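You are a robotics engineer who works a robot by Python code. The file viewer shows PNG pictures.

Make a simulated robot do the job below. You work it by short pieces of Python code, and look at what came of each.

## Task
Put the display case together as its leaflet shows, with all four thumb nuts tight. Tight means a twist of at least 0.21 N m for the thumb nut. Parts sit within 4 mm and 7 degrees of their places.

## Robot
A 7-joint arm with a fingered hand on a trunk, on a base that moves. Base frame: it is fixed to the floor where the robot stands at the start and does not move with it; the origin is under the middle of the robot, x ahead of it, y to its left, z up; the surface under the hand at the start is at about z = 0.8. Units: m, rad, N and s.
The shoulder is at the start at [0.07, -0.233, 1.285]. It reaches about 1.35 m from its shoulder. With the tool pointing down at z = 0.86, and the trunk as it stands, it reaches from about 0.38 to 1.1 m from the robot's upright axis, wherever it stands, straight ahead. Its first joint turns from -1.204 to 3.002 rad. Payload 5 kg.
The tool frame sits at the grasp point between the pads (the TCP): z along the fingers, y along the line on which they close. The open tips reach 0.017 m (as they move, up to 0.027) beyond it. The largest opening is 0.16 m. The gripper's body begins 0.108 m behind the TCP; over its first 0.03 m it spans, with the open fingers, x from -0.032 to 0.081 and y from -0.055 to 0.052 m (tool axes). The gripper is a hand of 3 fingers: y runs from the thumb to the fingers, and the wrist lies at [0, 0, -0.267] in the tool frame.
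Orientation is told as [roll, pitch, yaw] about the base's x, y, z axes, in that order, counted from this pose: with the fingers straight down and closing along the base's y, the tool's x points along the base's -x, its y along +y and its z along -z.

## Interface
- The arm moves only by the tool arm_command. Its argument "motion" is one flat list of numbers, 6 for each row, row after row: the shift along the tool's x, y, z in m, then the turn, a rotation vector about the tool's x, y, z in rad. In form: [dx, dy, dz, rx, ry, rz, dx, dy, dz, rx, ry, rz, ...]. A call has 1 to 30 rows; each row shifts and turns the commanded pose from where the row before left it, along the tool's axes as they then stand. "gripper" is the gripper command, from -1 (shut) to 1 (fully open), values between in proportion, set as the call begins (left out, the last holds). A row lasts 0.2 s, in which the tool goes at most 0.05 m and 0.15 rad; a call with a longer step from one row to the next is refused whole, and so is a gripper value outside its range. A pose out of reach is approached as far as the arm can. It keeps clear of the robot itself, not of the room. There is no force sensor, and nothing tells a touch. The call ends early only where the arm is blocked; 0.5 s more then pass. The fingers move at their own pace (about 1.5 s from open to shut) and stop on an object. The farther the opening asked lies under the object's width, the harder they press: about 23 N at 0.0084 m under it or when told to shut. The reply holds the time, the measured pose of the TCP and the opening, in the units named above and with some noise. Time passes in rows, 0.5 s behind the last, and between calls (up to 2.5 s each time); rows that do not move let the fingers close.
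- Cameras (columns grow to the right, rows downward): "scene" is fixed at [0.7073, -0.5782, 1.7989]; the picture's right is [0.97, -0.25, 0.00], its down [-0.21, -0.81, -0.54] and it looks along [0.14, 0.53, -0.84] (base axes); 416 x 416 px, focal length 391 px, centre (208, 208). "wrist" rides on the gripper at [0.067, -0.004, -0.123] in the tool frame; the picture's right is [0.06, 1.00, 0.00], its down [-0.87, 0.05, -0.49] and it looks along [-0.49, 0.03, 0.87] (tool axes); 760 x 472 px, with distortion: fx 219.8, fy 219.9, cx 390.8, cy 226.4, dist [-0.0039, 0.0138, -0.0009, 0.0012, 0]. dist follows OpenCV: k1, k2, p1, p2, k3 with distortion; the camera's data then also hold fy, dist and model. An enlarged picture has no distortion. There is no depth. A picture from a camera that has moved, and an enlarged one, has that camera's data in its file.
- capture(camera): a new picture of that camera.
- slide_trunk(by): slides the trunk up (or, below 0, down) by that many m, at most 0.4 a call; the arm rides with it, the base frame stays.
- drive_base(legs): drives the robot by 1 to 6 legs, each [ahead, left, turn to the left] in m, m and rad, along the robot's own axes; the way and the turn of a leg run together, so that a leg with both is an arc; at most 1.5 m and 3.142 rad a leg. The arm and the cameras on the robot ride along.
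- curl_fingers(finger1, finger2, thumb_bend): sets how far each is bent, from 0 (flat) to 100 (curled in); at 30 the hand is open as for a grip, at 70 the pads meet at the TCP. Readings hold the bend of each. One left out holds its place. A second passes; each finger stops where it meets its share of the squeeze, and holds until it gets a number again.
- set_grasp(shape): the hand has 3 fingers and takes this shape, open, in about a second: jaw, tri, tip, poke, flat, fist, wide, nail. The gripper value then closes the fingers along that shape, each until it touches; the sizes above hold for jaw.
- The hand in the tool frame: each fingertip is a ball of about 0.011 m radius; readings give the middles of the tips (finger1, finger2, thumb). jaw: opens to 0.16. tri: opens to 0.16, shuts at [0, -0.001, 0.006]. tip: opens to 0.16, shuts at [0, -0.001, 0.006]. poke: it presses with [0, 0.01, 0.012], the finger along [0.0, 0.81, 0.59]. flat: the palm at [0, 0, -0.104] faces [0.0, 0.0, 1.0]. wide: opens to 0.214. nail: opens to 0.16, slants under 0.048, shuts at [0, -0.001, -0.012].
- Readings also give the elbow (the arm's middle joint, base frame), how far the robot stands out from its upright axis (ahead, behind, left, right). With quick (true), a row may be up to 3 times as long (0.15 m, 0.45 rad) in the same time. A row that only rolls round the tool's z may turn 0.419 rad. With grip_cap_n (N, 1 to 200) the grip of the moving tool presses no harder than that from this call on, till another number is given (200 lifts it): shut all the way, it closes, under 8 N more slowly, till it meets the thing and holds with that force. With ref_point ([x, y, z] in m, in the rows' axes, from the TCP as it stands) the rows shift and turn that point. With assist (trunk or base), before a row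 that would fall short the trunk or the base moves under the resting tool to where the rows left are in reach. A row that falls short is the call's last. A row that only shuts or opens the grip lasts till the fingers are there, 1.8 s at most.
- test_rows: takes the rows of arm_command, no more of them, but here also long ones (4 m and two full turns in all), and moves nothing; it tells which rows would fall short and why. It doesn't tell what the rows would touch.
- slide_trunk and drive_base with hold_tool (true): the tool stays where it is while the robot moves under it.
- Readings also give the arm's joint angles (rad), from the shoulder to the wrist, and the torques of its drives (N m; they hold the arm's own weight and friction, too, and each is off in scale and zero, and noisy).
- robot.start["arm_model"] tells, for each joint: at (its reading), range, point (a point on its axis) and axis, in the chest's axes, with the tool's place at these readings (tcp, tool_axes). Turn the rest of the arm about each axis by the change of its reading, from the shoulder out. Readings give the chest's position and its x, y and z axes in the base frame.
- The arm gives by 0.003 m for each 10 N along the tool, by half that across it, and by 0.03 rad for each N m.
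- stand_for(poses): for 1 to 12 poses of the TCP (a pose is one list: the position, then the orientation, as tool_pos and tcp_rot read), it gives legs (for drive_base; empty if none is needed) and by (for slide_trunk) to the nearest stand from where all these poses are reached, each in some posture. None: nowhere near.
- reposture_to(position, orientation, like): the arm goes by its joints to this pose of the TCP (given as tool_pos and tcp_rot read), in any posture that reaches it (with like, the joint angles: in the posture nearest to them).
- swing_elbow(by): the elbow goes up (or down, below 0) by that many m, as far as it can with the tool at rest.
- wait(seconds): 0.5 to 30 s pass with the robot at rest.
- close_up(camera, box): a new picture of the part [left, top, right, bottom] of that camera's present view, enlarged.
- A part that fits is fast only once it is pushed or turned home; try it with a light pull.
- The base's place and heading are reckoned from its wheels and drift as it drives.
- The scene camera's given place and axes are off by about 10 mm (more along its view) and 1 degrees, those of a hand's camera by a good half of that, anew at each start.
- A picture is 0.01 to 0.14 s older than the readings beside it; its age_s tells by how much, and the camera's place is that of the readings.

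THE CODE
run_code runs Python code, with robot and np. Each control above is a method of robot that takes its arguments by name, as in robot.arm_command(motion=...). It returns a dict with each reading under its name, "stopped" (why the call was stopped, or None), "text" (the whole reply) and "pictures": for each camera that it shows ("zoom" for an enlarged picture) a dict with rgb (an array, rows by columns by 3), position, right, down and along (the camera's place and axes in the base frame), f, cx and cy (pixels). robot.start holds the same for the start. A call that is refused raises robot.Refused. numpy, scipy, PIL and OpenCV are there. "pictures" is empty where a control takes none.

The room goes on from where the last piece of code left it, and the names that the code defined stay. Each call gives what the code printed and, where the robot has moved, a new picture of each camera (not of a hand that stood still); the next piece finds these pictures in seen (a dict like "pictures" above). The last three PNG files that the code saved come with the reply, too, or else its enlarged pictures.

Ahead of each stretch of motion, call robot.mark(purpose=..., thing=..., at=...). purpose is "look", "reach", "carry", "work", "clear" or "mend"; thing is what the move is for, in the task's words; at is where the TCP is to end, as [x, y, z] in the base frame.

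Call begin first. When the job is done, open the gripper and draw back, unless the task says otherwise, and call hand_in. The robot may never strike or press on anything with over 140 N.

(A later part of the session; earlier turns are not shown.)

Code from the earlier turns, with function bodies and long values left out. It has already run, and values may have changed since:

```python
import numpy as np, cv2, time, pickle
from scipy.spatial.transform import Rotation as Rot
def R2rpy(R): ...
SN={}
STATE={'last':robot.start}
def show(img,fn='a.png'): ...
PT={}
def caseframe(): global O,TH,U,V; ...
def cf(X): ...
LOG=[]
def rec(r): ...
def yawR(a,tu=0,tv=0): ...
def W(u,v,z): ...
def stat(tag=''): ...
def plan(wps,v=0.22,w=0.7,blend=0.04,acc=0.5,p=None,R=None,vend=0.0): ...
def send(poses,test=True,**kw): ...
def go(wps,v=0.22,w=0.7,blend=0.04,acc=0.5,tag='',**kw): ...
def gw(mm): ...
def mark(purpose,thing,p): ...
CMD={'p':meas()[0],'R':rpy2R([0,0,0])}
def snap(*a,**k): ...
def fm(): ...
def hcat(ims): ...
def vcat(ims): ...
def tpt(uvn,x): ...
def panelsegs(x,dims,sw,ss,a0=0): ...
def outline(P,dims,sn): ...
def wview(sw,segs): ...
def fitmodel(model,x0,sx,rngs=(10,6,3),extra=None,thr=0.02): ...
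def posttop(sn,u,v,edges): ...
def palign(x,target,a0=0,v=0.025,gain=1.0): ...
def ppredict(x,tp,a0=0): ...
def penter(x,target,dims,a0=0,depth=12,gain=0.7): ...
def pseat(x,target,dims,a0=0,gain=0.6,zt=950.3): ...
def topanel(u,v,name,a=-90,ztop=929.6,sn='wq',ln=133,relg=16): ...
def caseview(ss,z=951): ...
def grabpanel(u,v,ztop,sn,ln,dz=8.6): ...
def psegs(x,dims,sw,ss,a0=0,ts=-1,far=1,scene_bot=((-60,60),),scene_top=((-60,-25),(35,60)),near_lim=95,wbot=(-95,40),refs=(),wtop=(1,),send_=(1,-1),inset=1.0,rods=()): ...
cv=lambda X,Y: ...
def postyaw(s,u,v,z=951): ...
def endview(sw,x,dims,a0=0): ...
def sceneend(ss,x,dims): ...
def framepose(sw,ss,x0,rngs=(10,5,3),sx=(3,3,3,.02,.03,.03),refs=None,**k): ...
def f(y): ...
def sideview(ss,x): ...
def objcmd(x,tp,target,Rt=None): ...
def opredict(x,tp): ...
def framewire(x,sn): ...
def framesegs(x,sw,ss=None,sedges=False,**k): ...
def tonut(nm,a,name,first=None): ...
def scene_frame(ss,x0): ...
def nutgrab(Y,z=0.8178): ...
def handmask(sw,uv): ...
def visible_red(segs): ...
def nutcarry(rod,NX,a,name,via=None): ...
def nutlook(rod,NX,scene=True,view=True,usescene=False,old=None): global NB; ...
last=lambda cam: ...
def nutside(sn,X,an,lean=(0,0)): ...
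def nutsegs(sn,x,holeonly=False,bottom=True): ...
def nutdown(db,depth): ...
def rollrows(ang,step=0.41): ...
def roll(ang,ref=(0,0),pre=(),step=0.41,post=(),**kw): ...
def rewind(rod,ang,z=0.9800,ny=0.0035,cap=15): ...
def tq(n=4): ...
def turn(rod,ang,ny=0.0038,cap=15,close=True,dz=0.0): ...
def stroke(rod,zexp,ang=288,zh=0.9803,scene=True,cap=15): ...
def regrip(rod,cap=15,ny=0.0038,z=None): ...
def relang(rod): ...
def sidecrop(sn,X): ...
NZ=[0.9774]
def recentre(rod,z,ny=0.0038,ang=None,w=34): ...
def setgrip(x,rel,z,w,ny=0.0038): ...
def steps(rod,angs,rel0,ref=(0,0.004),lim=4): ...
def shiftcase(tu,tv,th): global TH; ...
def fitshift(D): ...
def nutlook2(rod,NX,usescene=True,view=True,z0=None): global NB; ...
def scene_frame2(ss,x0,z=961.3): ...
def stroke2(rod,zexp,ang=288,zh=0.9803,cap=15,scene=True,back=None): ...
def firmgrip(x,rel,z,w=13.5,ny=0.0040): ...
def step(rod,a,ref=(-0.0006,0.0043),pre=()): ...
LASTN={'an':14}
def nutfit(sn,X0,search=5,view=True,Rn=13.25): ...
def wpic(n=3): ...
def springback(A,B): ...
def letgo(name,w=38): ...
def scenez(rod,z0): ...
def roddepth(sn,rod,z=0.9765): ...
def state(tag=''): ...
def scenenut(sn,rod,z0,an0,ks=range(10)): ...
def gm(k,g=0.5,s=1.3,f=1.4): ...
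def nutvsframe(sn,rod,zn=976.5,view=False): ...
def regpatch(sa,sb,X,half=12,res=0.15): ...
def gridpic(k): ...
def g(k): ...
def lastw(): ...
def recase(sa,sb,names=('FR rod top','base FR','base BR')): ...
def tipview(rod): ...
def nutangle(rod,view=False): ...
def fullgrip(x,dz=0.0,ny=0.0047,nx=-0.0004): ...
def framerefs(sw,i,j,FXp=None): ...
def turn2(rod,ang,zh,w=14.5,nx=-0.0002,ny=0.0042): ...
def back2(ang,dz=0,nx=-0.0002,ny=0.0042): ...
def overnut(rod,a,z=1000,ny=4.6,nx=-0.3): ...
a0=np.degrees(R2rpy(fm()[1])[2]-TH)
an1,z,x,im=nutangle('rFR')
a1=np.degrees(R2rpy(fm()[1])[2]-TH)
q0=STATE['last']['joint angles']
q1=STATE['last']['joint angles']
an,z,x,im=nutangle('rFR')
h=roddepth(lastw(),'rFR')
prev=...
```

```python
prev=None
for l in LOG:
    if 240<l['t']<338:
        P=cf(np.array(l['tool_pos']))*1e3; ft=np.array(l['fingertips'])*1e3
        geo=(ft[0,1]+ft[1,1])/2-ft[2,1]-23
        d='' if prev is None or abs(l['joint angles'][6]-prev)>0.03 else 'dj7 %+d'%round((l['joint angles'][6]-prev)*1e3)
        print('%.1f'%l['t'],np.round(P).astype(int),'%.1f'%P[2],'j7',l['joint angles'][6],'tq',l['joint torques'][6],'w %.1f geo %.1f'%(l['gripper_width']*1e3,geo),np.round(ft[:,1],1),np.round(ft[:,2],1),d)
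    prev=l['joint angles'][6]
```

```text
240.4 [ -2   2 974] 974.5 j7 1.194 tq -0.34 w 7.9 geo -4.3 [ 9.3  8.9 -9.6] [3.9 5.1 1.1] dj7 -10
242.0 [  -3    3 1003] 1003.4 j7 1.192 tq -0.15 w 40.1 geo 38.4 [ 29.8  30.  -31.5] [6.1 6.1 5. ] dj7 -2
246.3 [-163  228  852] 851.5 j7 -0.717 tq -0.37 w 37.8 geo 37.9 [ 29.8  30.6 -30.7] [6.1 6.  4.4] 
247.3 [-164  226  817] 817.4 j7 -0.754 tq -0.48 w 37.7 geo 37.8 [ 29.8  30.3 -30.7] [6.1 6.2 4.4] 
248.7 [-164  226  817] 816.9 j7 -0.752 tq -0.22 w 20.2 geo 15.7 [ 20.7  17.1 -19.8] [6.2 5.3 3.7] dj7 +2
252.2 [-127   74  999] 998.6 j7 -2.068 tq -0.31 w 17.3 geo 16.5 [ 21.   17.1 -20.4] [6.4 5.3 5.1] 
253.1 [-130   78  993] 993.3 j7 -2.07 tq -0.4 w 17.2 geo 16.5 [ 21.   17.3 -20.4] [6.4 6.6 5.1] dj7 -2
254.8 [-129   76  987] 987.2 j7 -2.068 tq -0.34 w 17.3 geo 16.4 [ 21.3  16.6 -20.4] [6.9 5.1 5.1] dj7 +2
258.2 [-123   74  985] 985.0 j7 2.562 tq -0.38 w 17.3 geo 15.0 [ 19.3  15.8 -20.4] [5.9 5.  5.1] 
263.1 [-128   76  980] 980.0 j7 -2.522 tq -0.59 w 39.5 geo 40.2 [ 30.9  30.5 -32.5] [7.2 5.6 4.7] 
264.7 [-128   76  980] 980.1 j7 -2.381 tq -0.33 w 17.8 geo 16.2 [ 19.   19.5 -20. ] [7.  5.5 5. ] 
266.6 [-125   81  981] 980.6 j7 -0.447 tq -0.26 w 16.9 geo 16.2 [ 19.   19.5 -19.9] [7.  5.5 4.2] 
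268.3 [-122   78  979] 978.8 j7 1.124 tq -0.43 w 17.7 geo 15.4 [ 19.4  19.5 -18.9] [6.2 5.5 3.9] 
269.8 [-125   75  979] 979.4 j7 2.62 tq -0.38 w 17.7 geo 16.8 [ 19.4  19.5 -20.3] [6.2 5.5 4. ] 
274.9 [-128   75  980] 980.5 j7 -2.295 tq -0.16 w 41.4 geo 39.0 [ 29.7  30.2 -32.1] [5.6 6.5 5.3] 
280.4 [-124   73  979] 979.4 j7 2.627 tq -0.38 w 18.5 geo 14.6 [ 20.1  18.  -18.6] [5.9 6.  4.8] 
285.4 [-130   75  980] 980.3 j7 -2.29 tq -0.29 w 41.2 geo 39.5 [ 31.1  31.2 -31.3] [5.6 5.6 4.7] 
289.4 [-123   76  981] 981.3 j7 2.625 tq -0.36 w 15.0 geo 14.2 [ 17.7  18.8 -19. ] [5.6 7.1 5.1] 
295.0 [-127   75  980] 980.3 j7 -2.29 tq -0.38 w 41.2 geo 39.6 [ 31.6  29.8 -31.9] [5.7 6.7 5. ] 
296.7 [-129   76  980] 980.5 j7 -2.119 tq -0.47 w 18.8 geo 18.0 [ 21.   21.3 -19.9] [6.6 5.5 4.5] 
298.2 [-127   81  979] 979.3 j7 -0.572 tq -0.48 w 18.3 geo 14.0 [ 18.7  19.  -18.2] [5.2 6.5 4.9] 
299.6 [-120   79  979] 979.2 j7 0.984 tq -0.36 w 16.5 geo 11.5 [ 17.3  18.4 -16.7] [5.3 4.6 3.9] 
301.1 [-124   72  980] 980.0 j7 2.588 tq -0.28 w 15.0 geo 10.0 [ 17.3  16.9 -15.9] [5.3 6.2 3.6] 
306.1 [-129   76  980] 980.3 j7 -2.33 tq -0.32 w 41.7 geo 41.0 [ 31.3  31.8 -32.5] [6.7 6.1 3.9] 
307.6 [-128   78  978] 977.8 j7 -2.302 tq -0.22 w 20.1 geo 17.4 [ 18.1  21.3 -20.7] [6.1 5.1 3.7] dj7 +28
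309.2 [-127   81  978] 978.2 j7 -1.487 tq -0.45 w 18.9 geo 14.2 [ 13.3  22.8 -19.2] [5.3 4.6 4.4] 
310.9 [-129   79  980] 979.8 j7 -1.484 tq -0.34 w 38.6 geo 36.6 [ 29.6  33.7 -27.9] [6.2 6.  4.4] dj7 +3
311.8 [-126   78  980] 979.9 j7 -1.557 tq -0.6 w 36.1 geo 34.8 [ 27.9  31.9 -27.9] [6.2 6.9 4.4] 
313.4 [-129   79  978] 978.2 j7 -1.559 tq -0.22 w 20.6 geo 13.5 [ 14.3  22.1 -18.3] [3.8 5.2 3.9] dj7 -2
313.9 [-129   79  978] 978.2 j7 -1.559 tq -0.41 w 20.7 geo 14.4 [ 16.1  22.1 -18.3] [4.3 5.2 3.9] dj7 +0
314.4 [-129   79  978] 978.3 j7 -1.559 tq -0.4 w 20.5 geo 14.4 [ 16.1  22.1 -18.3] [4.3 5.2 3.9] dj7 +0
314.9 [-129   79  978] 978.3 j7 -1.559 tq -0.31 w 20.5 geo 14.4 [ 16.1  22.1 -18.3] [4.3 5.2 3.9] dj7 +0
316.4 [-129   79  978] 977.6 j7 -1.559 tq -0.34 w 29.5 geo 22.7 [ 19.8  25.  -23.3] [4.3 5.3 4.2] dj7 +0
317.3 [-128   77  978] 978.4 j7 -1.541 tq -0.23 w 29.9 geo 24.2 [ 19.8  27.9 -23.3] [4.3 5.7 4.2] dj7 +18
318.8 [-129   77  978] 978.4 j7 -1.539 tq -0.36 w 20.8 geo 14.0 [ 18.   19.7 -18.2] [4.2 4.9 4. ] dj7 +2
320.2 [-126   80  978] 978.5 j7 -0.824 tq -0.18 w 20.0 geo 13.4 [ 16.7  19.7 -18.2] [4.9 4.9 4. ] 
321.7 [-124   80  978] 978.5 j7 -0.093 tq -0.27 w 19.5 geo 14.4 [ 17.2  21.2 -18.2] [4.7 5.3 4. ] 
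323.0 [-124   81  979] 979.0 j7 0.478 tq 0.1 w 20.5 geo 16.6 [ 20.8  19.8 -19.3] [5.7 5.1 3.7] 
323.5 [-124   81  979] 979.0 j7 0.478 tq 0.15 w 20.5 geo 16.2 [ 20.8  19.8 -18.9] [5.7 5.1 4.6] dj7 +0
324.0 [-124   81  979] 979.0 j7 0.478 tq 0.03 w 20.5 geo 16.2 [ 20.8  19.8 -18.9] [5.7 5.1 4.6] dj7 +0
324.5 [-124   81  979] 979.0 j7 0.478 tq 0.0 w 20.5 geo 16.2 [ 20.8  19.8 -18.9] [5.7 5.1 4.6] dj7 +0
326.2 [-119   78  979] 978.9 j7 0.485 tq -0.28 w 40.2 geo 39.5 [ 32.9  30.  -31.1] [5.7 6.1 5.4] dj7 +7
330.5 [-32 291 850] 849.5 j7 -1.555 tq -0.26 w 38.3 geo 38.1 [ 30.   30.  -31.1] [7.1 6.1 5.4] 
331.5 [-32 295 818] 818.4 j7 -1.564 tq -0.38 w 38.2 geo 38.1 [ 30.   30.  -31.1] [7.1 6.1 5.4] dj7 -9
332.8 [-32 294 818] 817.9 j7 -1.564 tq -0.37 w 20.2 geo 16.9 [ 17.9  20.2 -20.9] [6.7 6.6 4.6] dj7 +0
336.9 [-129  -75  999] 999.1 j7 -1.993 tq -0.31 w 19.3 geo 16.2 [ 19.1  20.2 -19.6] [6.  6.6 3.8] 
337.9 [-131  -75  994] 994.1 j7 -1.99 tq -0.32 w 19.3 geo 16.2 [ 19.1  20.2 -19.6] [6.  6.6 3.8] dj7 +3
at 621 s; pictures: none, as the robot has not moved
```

```python
def hop(rod,a1,z=1000,zt=1008,name='',ny=4.6,nx=-0.3):
    a0=np.degrees(R2rpy(CMD['R'])[2]-TH); j7=STATE['last']['joint angles'][6]
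    u,v=cf(PT[rod])[:2]*1e3; R1=yawR(a1)
    p1=W(u,v,z)-R1@np.array([nx,ny,0])*1e-3+2.0e-3*U+0.5e-3*V
    p0=CMD['p'].copy(); up=np.r_[p0[:2],zt*1e-3]; e=np.r_[p1[:2],zt*1e-3]
    return p0,up,e,p1,R1
p0,up,e,p1,R1=hop('rBL',208)
a0=-55.7
wps=[(up,CMD['R'],0.12)]+[(up+(e-up)*f,yawR(a0+(208-a0)*f)) for f in (1/3,2/3,1.0)]+[(p1,R1,0.08)]
mark('reach','first thumb nut',p1)
ps=plan(wps,v=0.22,w=0.73,blend=[0.008,0.04,0.04,0.004]); print(len(ps),[np.round(cf(p)*1e3).astype(int).tolist() for p,R in ps[:8]])
r=send(ps); stat('over')
NZ[0]=0.9768
sw='wB1'; snap(sw,'wrist',(335,130,461,250),S=5)
Y,an,ap,im=nutfit(sw,np.r_[PT['rBL'][:2],0.9768],4,Rn=13.25); p,R=fm(); print(an,ap,np.round(R.T@(Y-p)*1e3,1),cf(Y)*1e3); show(im)
```

```text
35 [[129, -78, 988], [127, -77, 1007], [120, -72, 1008], [112, -68, 1008], [104, -63, 1008], [96, -58, 1008], [88, -54, 1008], [80, -49, 1008]]
over t628.4 tcp [-130.7   70.7 1000.7] a -151.80 zdir(u,v) [ 1.5 -4.9] | err [-3.5 -2.9  0.7] [-4.9 -1.5  3.5] | w 38.6 q [ 2.17  0.18 -2.11  2.05 -0.95  0.34 -2.27]
7.0 13.05 [ 0.5  6.3 24. ] [-124.867    73.9624  976.8   ]
at 628 s; pictures: scene, wrist, a.png
```

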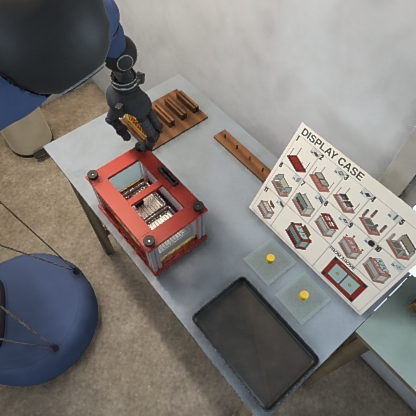

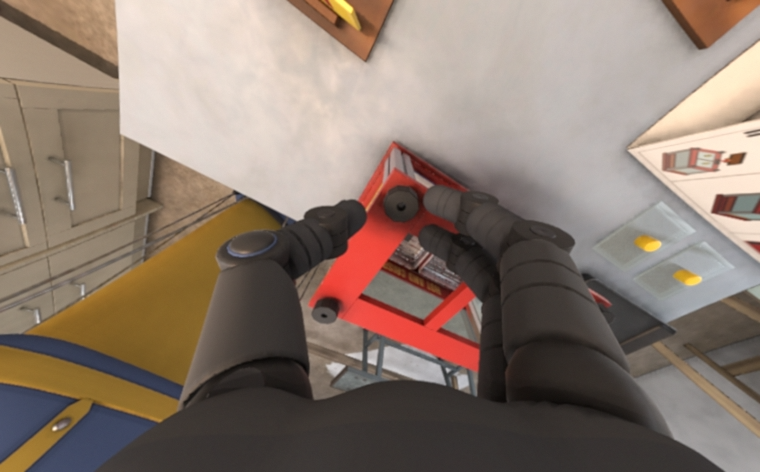

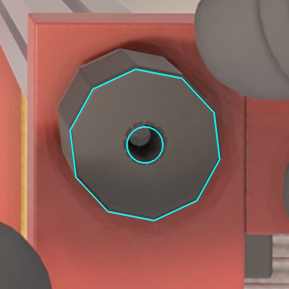

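```python
snap('sN7','scene',(80,140,218,278))
ims=[]
for rod in ['rBL','rFL','rBR','rFR']:
    print(rod); z,im=scenez(rod,0.9763); ims.append(im)
show(hcat([SN['sN7']['img'],vcat([hcat(ims[:2]),hcat(ims[2:])])]))
```

```text
rBL
   scene z 977.09 miss [-0.06 -0.13]
rFL
   scene z 976.40 miss [-0.02 -0.07]
rBR
   scene z 976.38 miss [0.01 0.01]
rFR
   scene z 976.21 miss [-0.01 -0.02]
at 628 s; pictures: a.png
```

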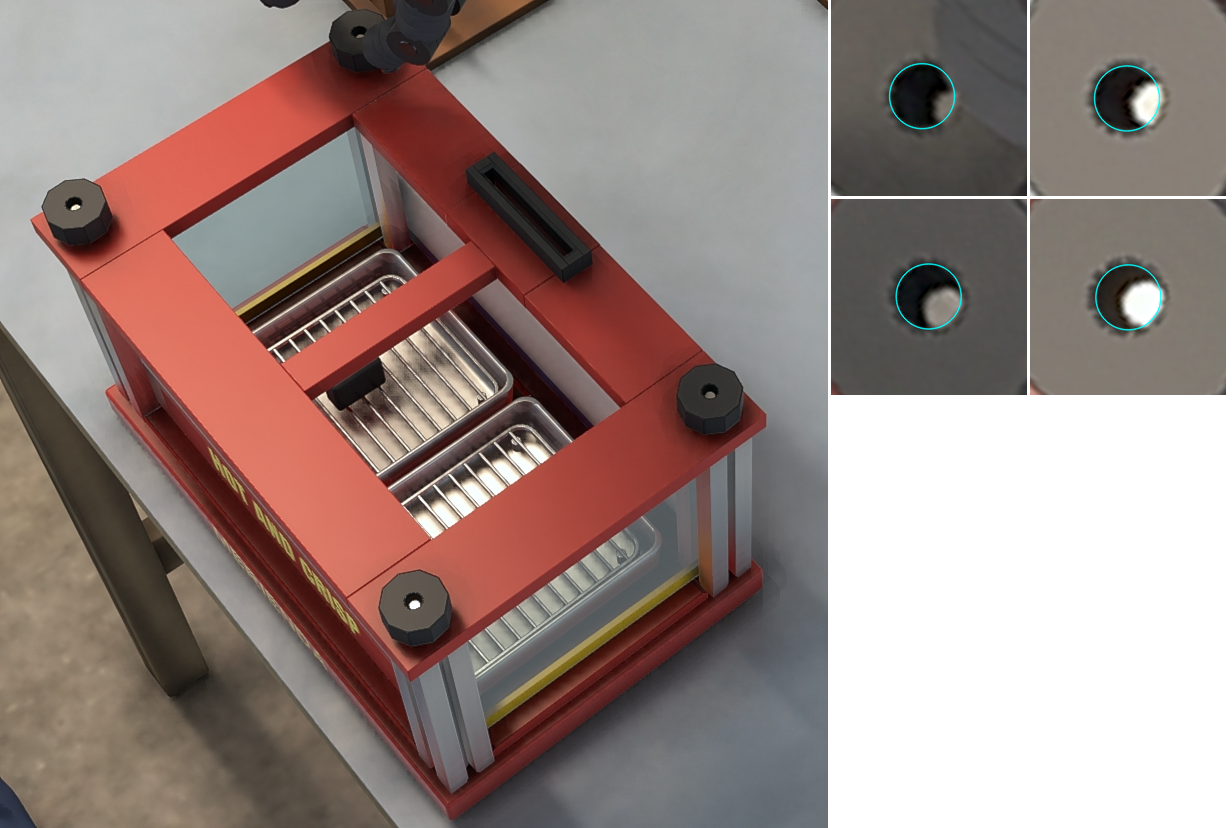

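```python
print(STATE['last']["joints allow a turn about the tool's z of"])
def downon(Y,a,z=979.0,ny=4.6,nx=-0.3):
    p,R=fm(); R1=yawR(a); eb=p-CMD['p']
    er=Rot.from_matrix(R@CMD['R'].T).as_rotvec()
    t=Y-R1@np.array([nx,ny,0])*1e-3-eb; t[2]=z*1e-3
    return t,R1
t,R1=downon(Y,222,978.8)
mid=np.r_[t[:2],0.992]
r=go([(mid,R1),(t,R1)],v=0.08,w=0.6,blend=0.003,acc=0.3,gripper=gw(36),grip_cap_n=200)
an,z,x,im=nutangle('rBL'); print(roddepth(lastw(),'rBL')[:5]); tipview('rBL')
```

```text
[5.236, -0.698]
 t629.7 tcp [-128.3   72.1  979.9] a -138.10 zdir(u,v) [-0.9 -3.5] | err [-2.8 -2.   1.1] [-3.5  0.9 -1.8] | w 36.6 q [ 2.16  0.16 -2.15  2.05 -0.9   0.32 -2.5 ]
   nut flat 7 rel hand 1.1 in tool [0.8 5.1 3.5] off rod [-0.   0.5]
(np.float64(4.549999999999991), np.float64(-0.25), np.float64(6.961049248526432), np.float64(13.071835771668603), np.float64(-138.14576607319597))
at 630 s; pictures: scene, wrist, a.png
```

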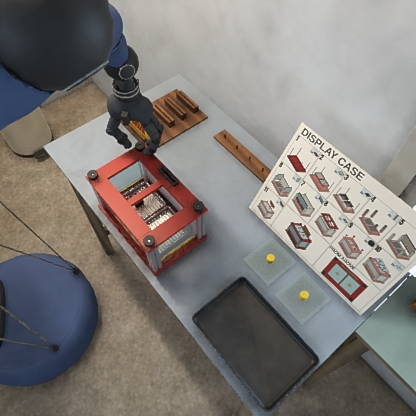

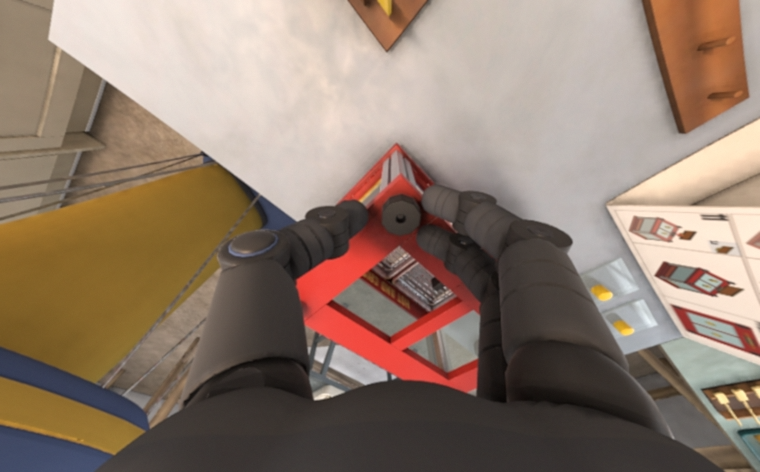

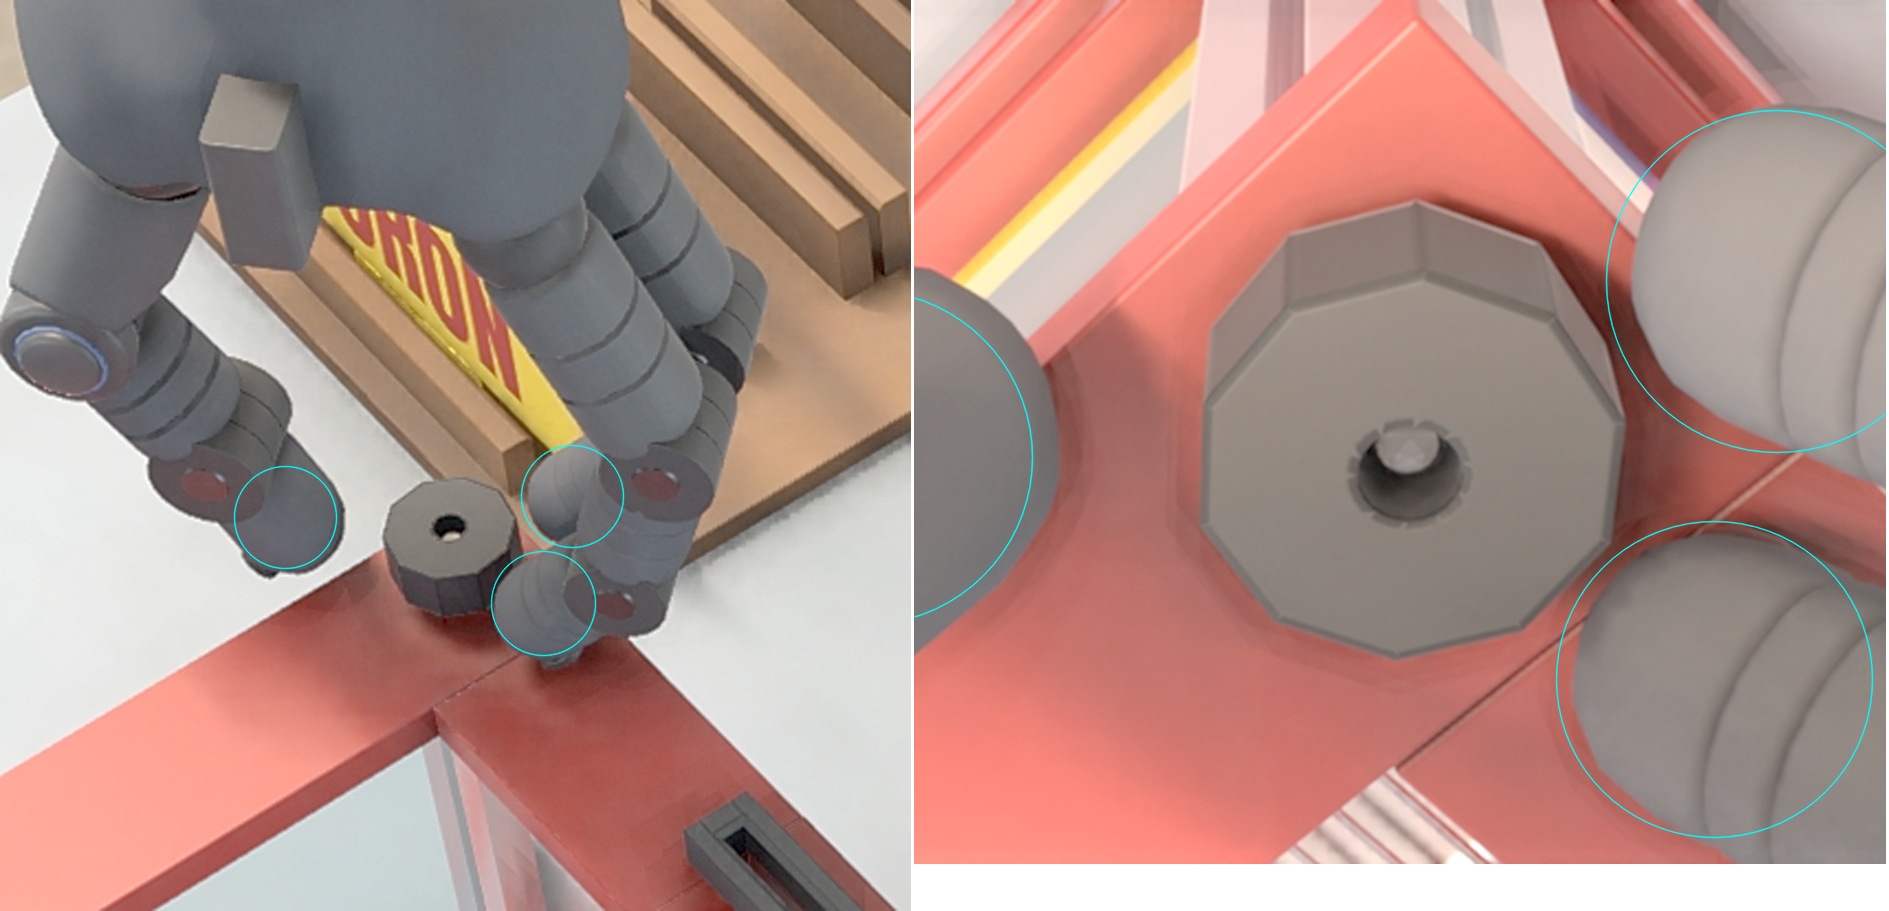

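```python
mark('work','first thumb nut',CMD['p'])
def closeturn(rod,ang,w=13.5,dz=0.,nx=-0.0002,ny=0.0046,k=0.8):
    an,z,x,im=nutangle(rod); p,R=fm(); a0=np.degrees(R2rpy(R)[2]-TH); rel=(an-a0+18)%36-18
    pre=[(k*(x[0]-nx),k*(x[1]-ny),dz,0,0,-np.radians(np.clip(rel,-8,8)))]+[(0,)*6]*4
    r=roll(ang,(nx,ny),pre=pre,gripper=gw(w),grip_cap_n=200)
    an1,z,x,im=nutangle(rod); a1=np.degrees(R2rpy(fm()[1])[2]-TH); dh=(a0+np.clip(rel,-8,8)-a1)%360
    print('   hand turned %.1f slip %.1f'%(dh,((an1-an)+dh+8)%36-8)); LASTN['an']=an1
closeturn('rBL',0.5)
```

```text
nut flat 7 rel hand 1.1 in tool [0.8 5.1 3.5] off rod [-0.   0.5]
roll t631.9 tcp [-129.3   74.6  980.6] a -165.43 zdir(u,v) [-5.8 -1.5] | err [-2.6 -2.3  1.8] [-1.5  5.8  1.2] | w 15.5 q [ 2.13  0.18 -2.11  2.04 -0.95  0.3  -2.04]
   tq [49.09, 3.53, 22.4, -14.08, -0.54, -0.33, -0.2] [[15.2, 19.1, 6.4], [-14.8, 16.6, 6.0], [-0.2, -16.8, 4.3]]
   nut flat -17 rel hand 4.4 in tool [-0.4  4.7  3.2] off rod [ 0.6 -0.4]
   hand turned 28.4 slip 4.4
at 632 s; pictures: scene, wrist, 2311_zoom.png, 2315_zoom.png, 2316_zoom.png
```

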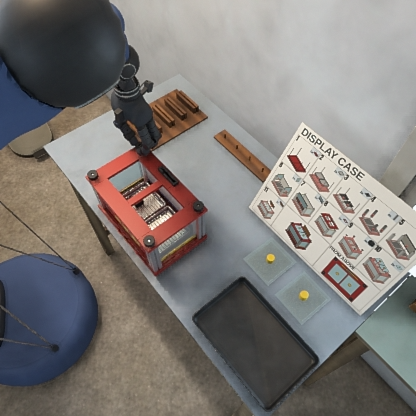

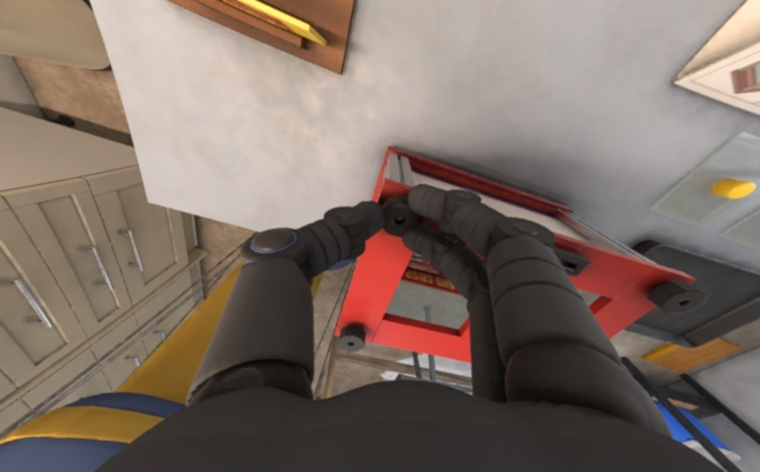

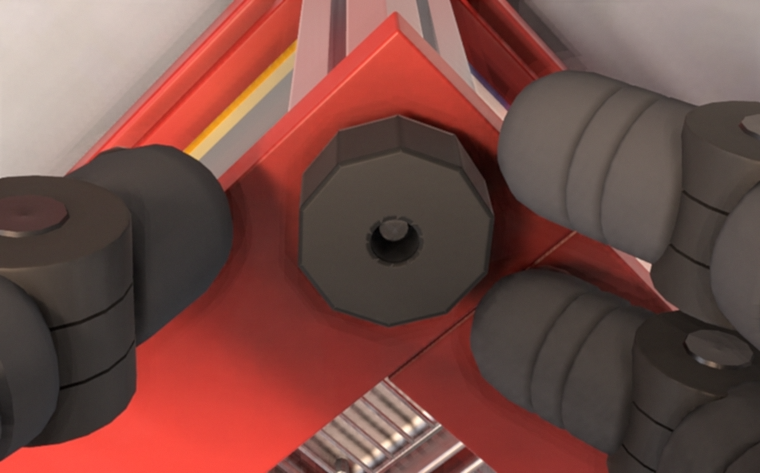

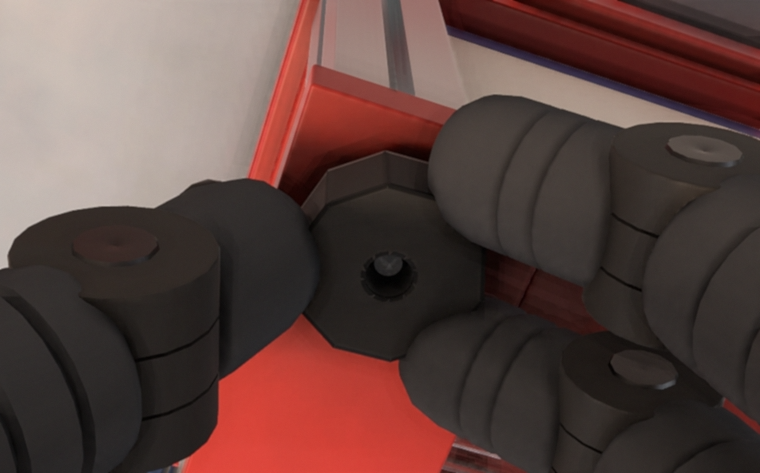

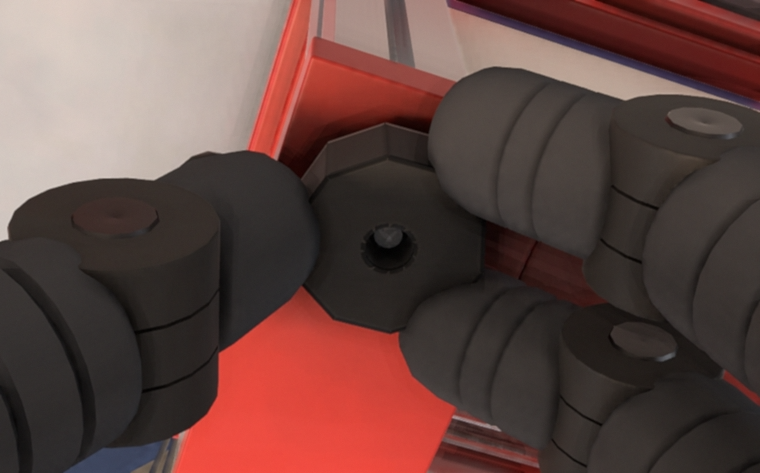

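```python
ims=[]
for i in range(4):
    r=rec(robot.wait(seconds=0.5)); print(r['t'],r['gripper_width'],r['bend'],np.round(np.array(r['fingertips'])*1e3,1).tolist(),r['joint angles'],r['joint torques'])
    snap('wc%d'%i,'wrist',(365,185,435,250),S=6); ims.append(np.uint8(255*np.clip(SN['wc%d'%i]['img']/255.*1.5,0,1)**0.55))
print(r['text'])
show(vcat([hcat(ims[:2]),hcat(ims[2:])]))
```

```text
632.4 0.0153 [66.0, 67.0, 67.0] [[15.2, 19.1, 6.4], [-14.9, 17.9, 6.4], [-0.2, -16.8, 4.3]] [2.128, 0.178, -2.108, 2.042, -0.953, 0.304, -2.042] [47.97, 2.73, 23.61, -12.57, -0.53, -0.04, -0.37]
632.9 0.0154 [66.0, 67.0, 66.0] [[15.2, 19.1, 6.4], [-14.9, 17.3, 5.8], [-0.1, -18.3, 4.3]] [2.128, 0.178, -2.108, 2.042, -0.953, 0.304, -2.042] [47.41, 2.96, 21.23, -13.87, -0.54, -0.35, -0.39]
633.4 0.016 [66.0, 67.0, 66.0] [[15.2, 19.1, 6.4], [-15.1, 18.7, 5.6], [-0.1, -18.3, 4.3]] [2.128, 0.178, -2.108, 2.042, -0.953, 0.304, -2.042] [47.18, 3.56, 22.15, -12.97, -0.55, -0.07, -0.31]
634.0 0.0151 [66.0, 67.0, 67.0] [[15.2, 19.1, 6.4], [-15.0, 16.6, 5.6], [0.4, -16.8, 4.1]] [2.128, 0.178, -2.108, 2.042, -0.953, 0.304, -2.042] [47.99, 3.33, 21.84, -11.92, -0.63, -0.09, -0.19]
t: 634.0
tool_pos: [0.7108, 0.1482, 0.9809]
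tcp_rot: [-0.006, 0.0, -2.433]
gripper_width: 0.0151
shape: jaw
bend: [66.0, 67.0, 67.0]
fingertips: [[0.0152, 0.0191, 0.0064], [-0.015, 0.0166, 0.0056], [0.0004, -0.0168, 0.0041]]
joint angles: [2.128, 0.178, -2.108, 2.042, -0.953, 0.304, -2.042]
joint torques: [47.99, 3.33, 21.84, -11.92, -0.63, -0.09, -0.19]
elbow: [0.6555, -0.2222, 1.5638]
trunk travel left (down, up): [-0.675, 0.265]
robot x, y, heading: [0.0985, 0.0814, 0.002]
stands out: [0.684, 0.28, 0.28, 0.396]
chest position: [0.1049, 0.0796, 1.2834]
chest axes: [[1.0, -0.0001, -0.0046], [0.0001, 1.0, 0.0018], [0.0046, -0.0018, 1.0]]
at 634 s; pictures: scene, wrist, a.png
```

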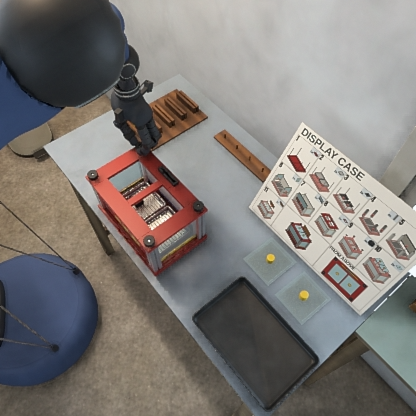

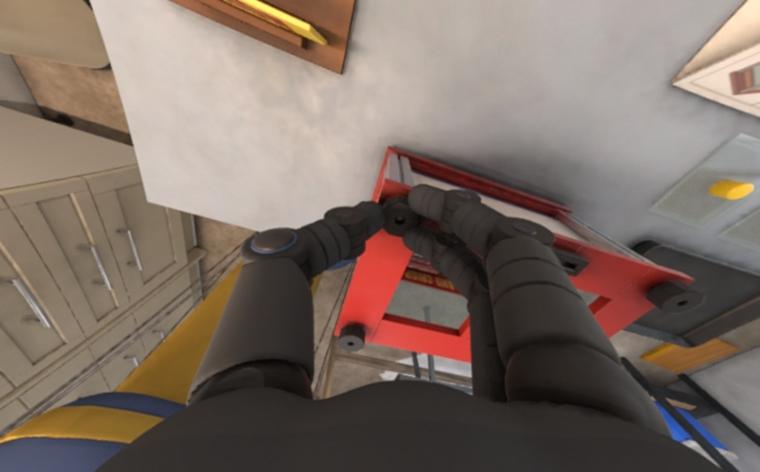

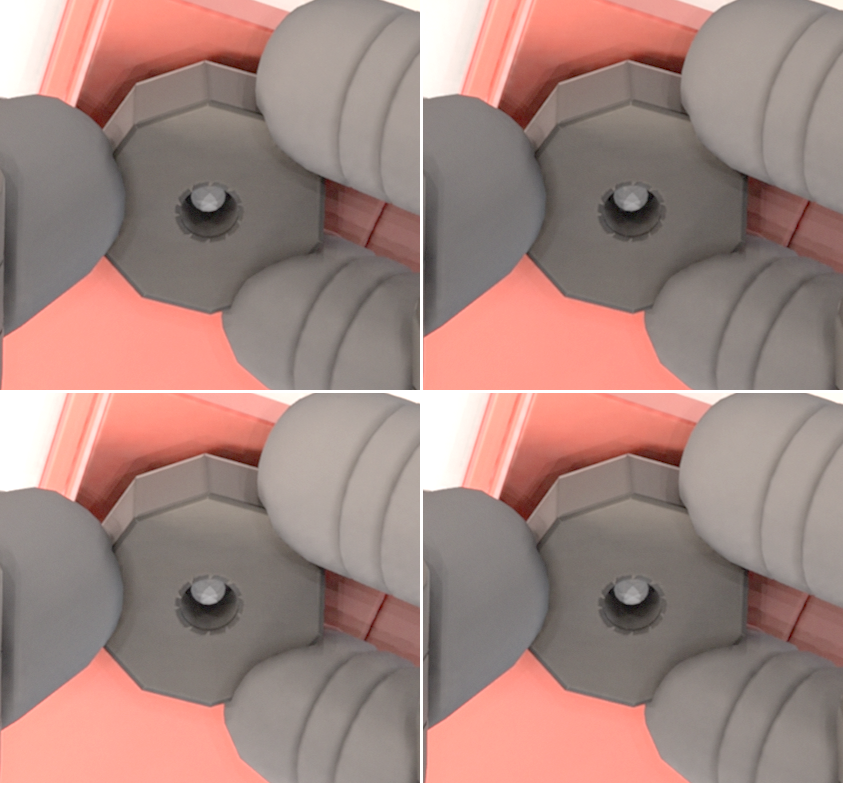

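```python
tot=24
for i in range(6):
    s,t7,im=step('rBL',0.5,(-0.0002,0.0046)); tot+=28.6-s
    print('   total',round(tot),'depth %.2f'%roddepth(lastw(),'rBL')[0])
    if s>10 or t7>-0.05: break
z,im=scenez('rBL',0.9768); tipview('rBL')
```

```text
roll t635.2 tcp [-128.5   78.9  981.2] a 165.80 zdir(u,v) [-1.7 -2.7] | err [-1.9 -0.3  2.4] [-2.7  1.7 -0.8] | w 16.0 q [ 2.09  0.19 -2.07  2.03 -1.01  0.3  -1.55]
   tq [48.34, 3.23, 22.97, -11.46, 0.06, 0.1, -0.48] [[15.2, 19.1, 6.4], [-16.1, 18.2, 6.5], [-0.4, -17.3, 3.7]]
   nut flat -6 rel hand 8.3 in tool [-1.1  4.5  4.6] off rod [0.6 1. ]
   hand turned 28.9, slip 3.9, j7 -0.48
   total 49 depth 3.72
roll t636.5 tcp [-127.4   79.9  981.7] a 137.37 zdir(u,v) [-0.6 -2.1] | err [-1.9 -1.3  2.9] [-2.1  0.6  3. ] | w 14.5 q [ 2.05  0.21 -2.02  2.02 -1.07  0.28 -1.07]
   tq [46.64, -0.99, 24.73, -12.79, 0.14, -0.2, -0.29] [[15.2, 19.1, 6.4], [-16.1, 18.2, 6.5], [-0.1, -16.7, 4.1]]
   nut flat 3 rel hand 9.7 in tool [-1.   5.2  4.3] off rod [ 0.6 -0.3]
   hand turned 28.4, slip 1.4, j7 -0.29
   total 76 depth 4.22
roll t637.7 tcp [-126.1   80.2  981. ] a 108.50 zdir(u,v) [-3.2 -3.2] | err [-2.6 -2.1  2.2] [-3.2  3.2 -1. ] | w 15.4 q [ 2.02  0.22 -1.99  2.02 -1.1   0.27 -0.58]
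   tq [47.23, 0.3, 26.09, -13.21, 0.63, -0.39, -0.23] [[15.2, 19.1, 6.4], [-16.1, 18.2, 6.5], [-0.1, -16.7, 4.1]]
   nut flat 11 rel hand 10.5 in tool [-0.7  5.5  4.2] off rod [ 0.  -0.3]
   hand turned 28.8, slip 0.8, j7 -0.23
   total 104 depth 4.25
roll t639.4 tcp [-125.7   80.1  979.9] a 79.85 zdir(u,v) [-1.3 -1.8] | err [-4.5 -2.3  1.1] [-1.8  1.3 -1. ] | w 15.4 q [ 2.    0.24 -1.95  2.02 -1.15  0.26 -0.1 ]
   tq [49.83, -0.29, 27.07, -12.98, 0.91, -0.62, -0.38] [[15.2, 19.1, 6.4], [-16.1, 18.2, 6.5], [-0.1, -16.7, 4.1]]
   nut flat -18 rel hand 10.1 in tool [0.1 5.3 3.1] off rod [-1.  -0.2]
   hand turned 28.7, slip -0.3, j7 -0.38
   total 133 depth 4.25
roll t640.6 tcp [-123.    78.5  980.6] a 51.49 zdir(u,v) [-3.   1.1] | err [-3.8 -2.8  1.8] [1.1 3.  4. ] | w 15.4 q [ 1.96  0.26 -1.92  2.02 -1.19  0.24  0.39]
   tq [50.16, -0.85, 27.98, -12.12, 0.44, -1.21, -0.46] [[15.2, 19.1, 6.4], [-16.1, 18.2, 6.5], [-0.1, -16.7, 4.1]]
   nut flat -8 rel hand 12.5 in tool [-0.5  5.1  4.1] off rod [-1.5  0. ]
   hand turned 28.4, slip 2.4, j7 -0.46
   total 159 depth 4.00
roll t641.9 tcp [-121.9   77.2  980.5] a 22.90 zdir(u,v) [-4.1 -0.6] | err [-4.  -2.2  1.7] [-0.6  4.1  5. ] | w 15.4 q [ 1.93  0.27 -1.88  2.02 -1.23  0.22  0.88]
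   tq [48.97, 1.11, 23.19, -11.41, -0.73, -0.66, -0.33] [[15.2, 19.1, 6.4], [-16.1, 18.2, 6.5], [-0.1, -16.7, 4.1]]
   nut flat 11 rel hand -11.8 in tool [0.2 5.3 3.8] off rod [-0.6  0.3]
   hand turned 28.7, slip 11.7, j7 -0.33
   total 176 depth 4.07
   scene z 974.57 miss [-0.86 -1.77]
at 642 s; pictures: scene, wrist, a.png
```

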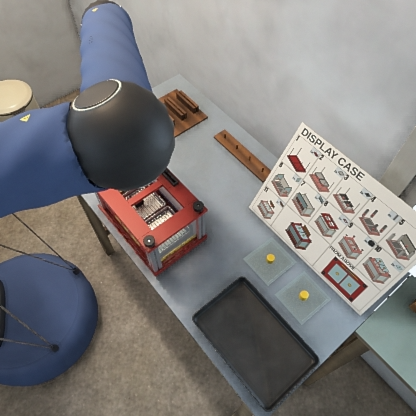

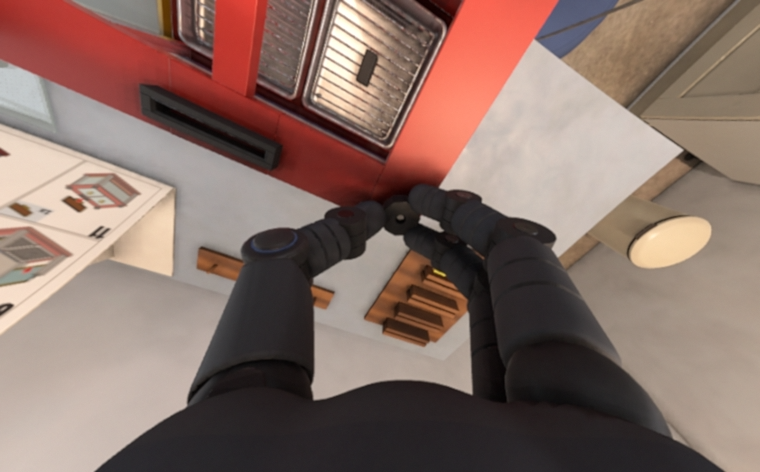

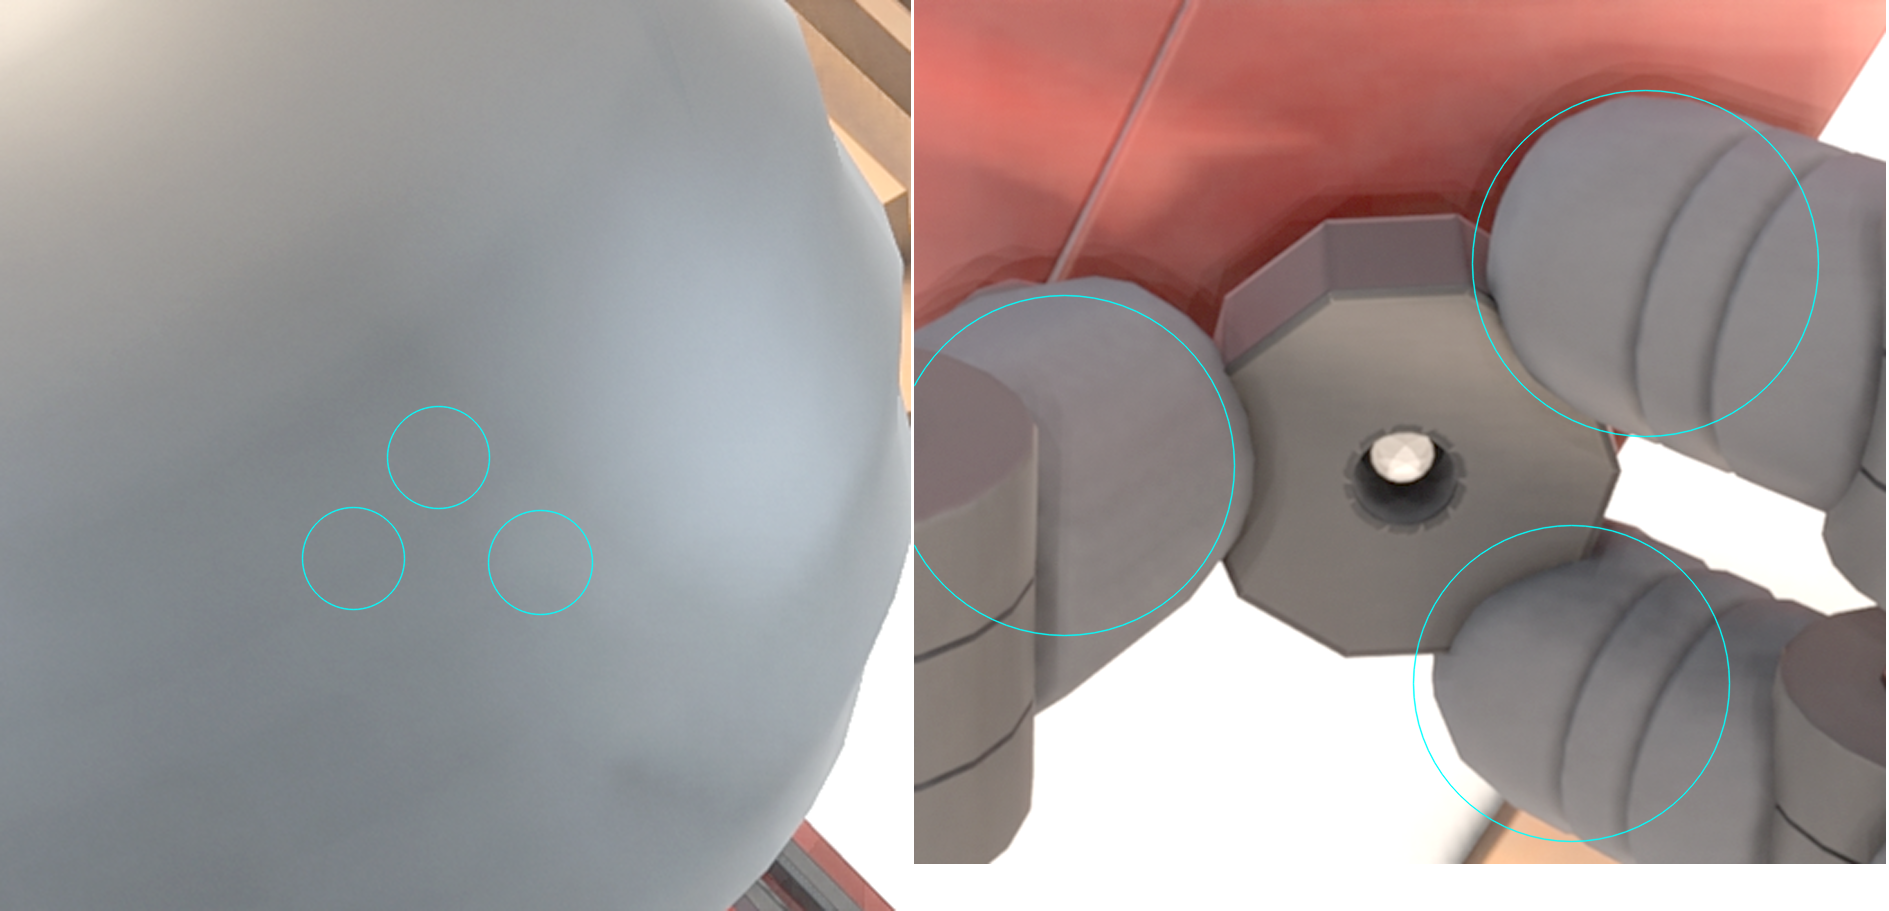

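```python
NZ[0]=0.9764
an,z,x,im=nutangle('rBL'); a0=np.degrees(R2rpy(fm()[1])[2]-TH)
a1=an+36*np.round((135-an)/36); print(a0,a1)
back2(a1-a0,dz=0.0012)
an,z,x,im=nutangle('rBL')
```

```text
nut flat 11 rel hand -11.8 in tool [0.  5.3 4.2] off rod [-0.7  0.5]
22.831966214657363 119.0
roll t644.9 tcp [-126.4   79.5  978.5] a 119.04 zdir(u,v) [ 1.  -1.7] | err [-2.7 -2.3  0.9] [-1.8 -1.   4.6] | w 37.3 q [ 2.04  0.22 -2.    2.02 -1.1   0.27 -0.76]
   tq [48.39, 3.26, 24.73, -10.89, -0.28, -0.45, -0.55] [[14.6, 29.0, 6.5], [-14.9, 27.5, 6.0], [-0.4, -29.5, 3.9]]
   nut flat 11 rel hand 0.0 in tool [-0.4  4.8  2.8] off rod [ 0.6 -0. ]
at 645 s; pictures: scene, wrist, 2372_zoom.png, 2376_zoom.png, 2377_zoom.png
```

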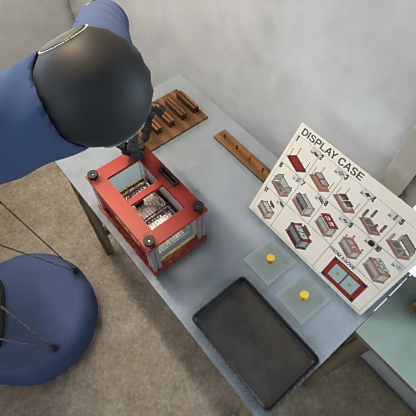

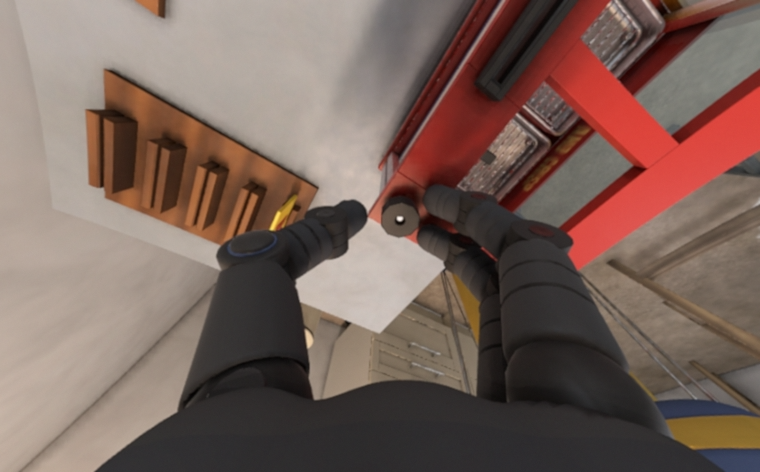

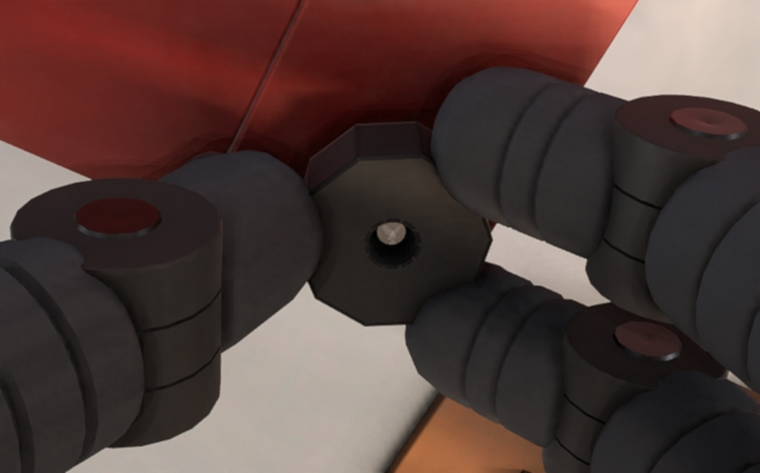

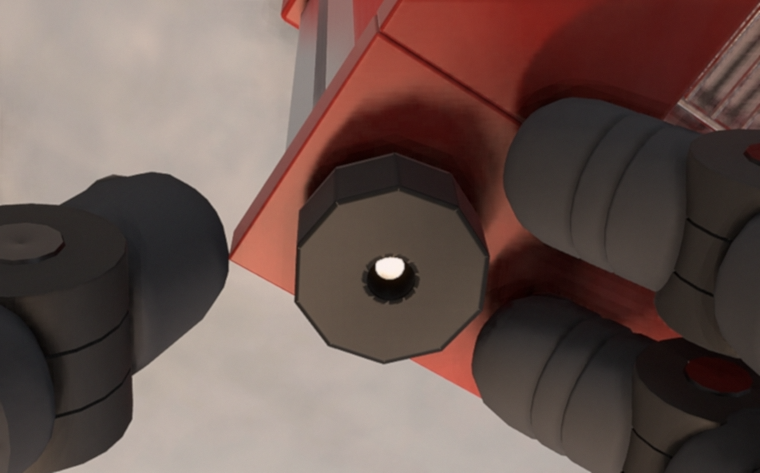

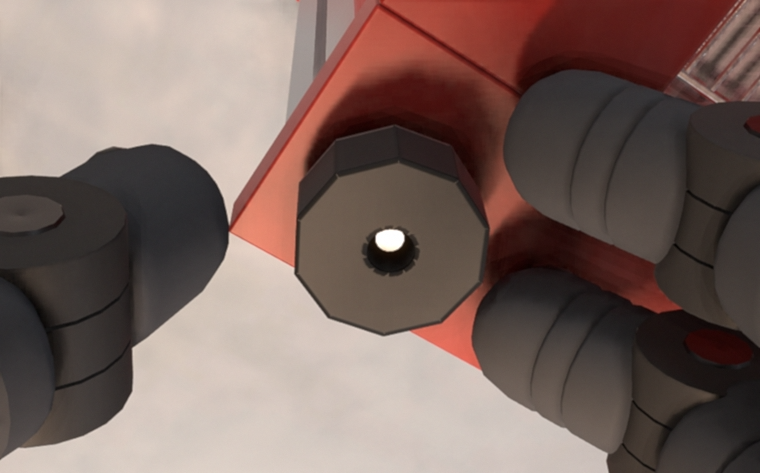

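```python
def fstat(r): print('t%.1f w %.1f'%(r['t'],r['gripper_width']*1e3),r['bend'],np.round(np.array(r['fingertips'])*1e3,1).tolist(),'j7',r['joint angles'][6],r['joint torques'][6],'z %.1f'%(r['tool_pos'][2]*1e3))
r=rec(robot.arm_command(motion=[0.]*6,gripper=gw(13),grip_cap_n=6)); fstat(r)
an,z,x,im=nutangle('rBL'); tipview('rBL')
```

```text
t645.9 w 19.0 [66.0, 66.0, 65.0] [[15.1, 19.4, 5.8], [-15.1, 19.1, 6.4], [0.0, -20.2, 4.1]] j7 -0.763 -0.33 z 978.5
   nut flat 11 rel hand 0.1 in tool [-0.6  5.2  2.9] off rod [ 0.6 -0.3]
at 646 s; pictures: scene, wrist, a.png
```

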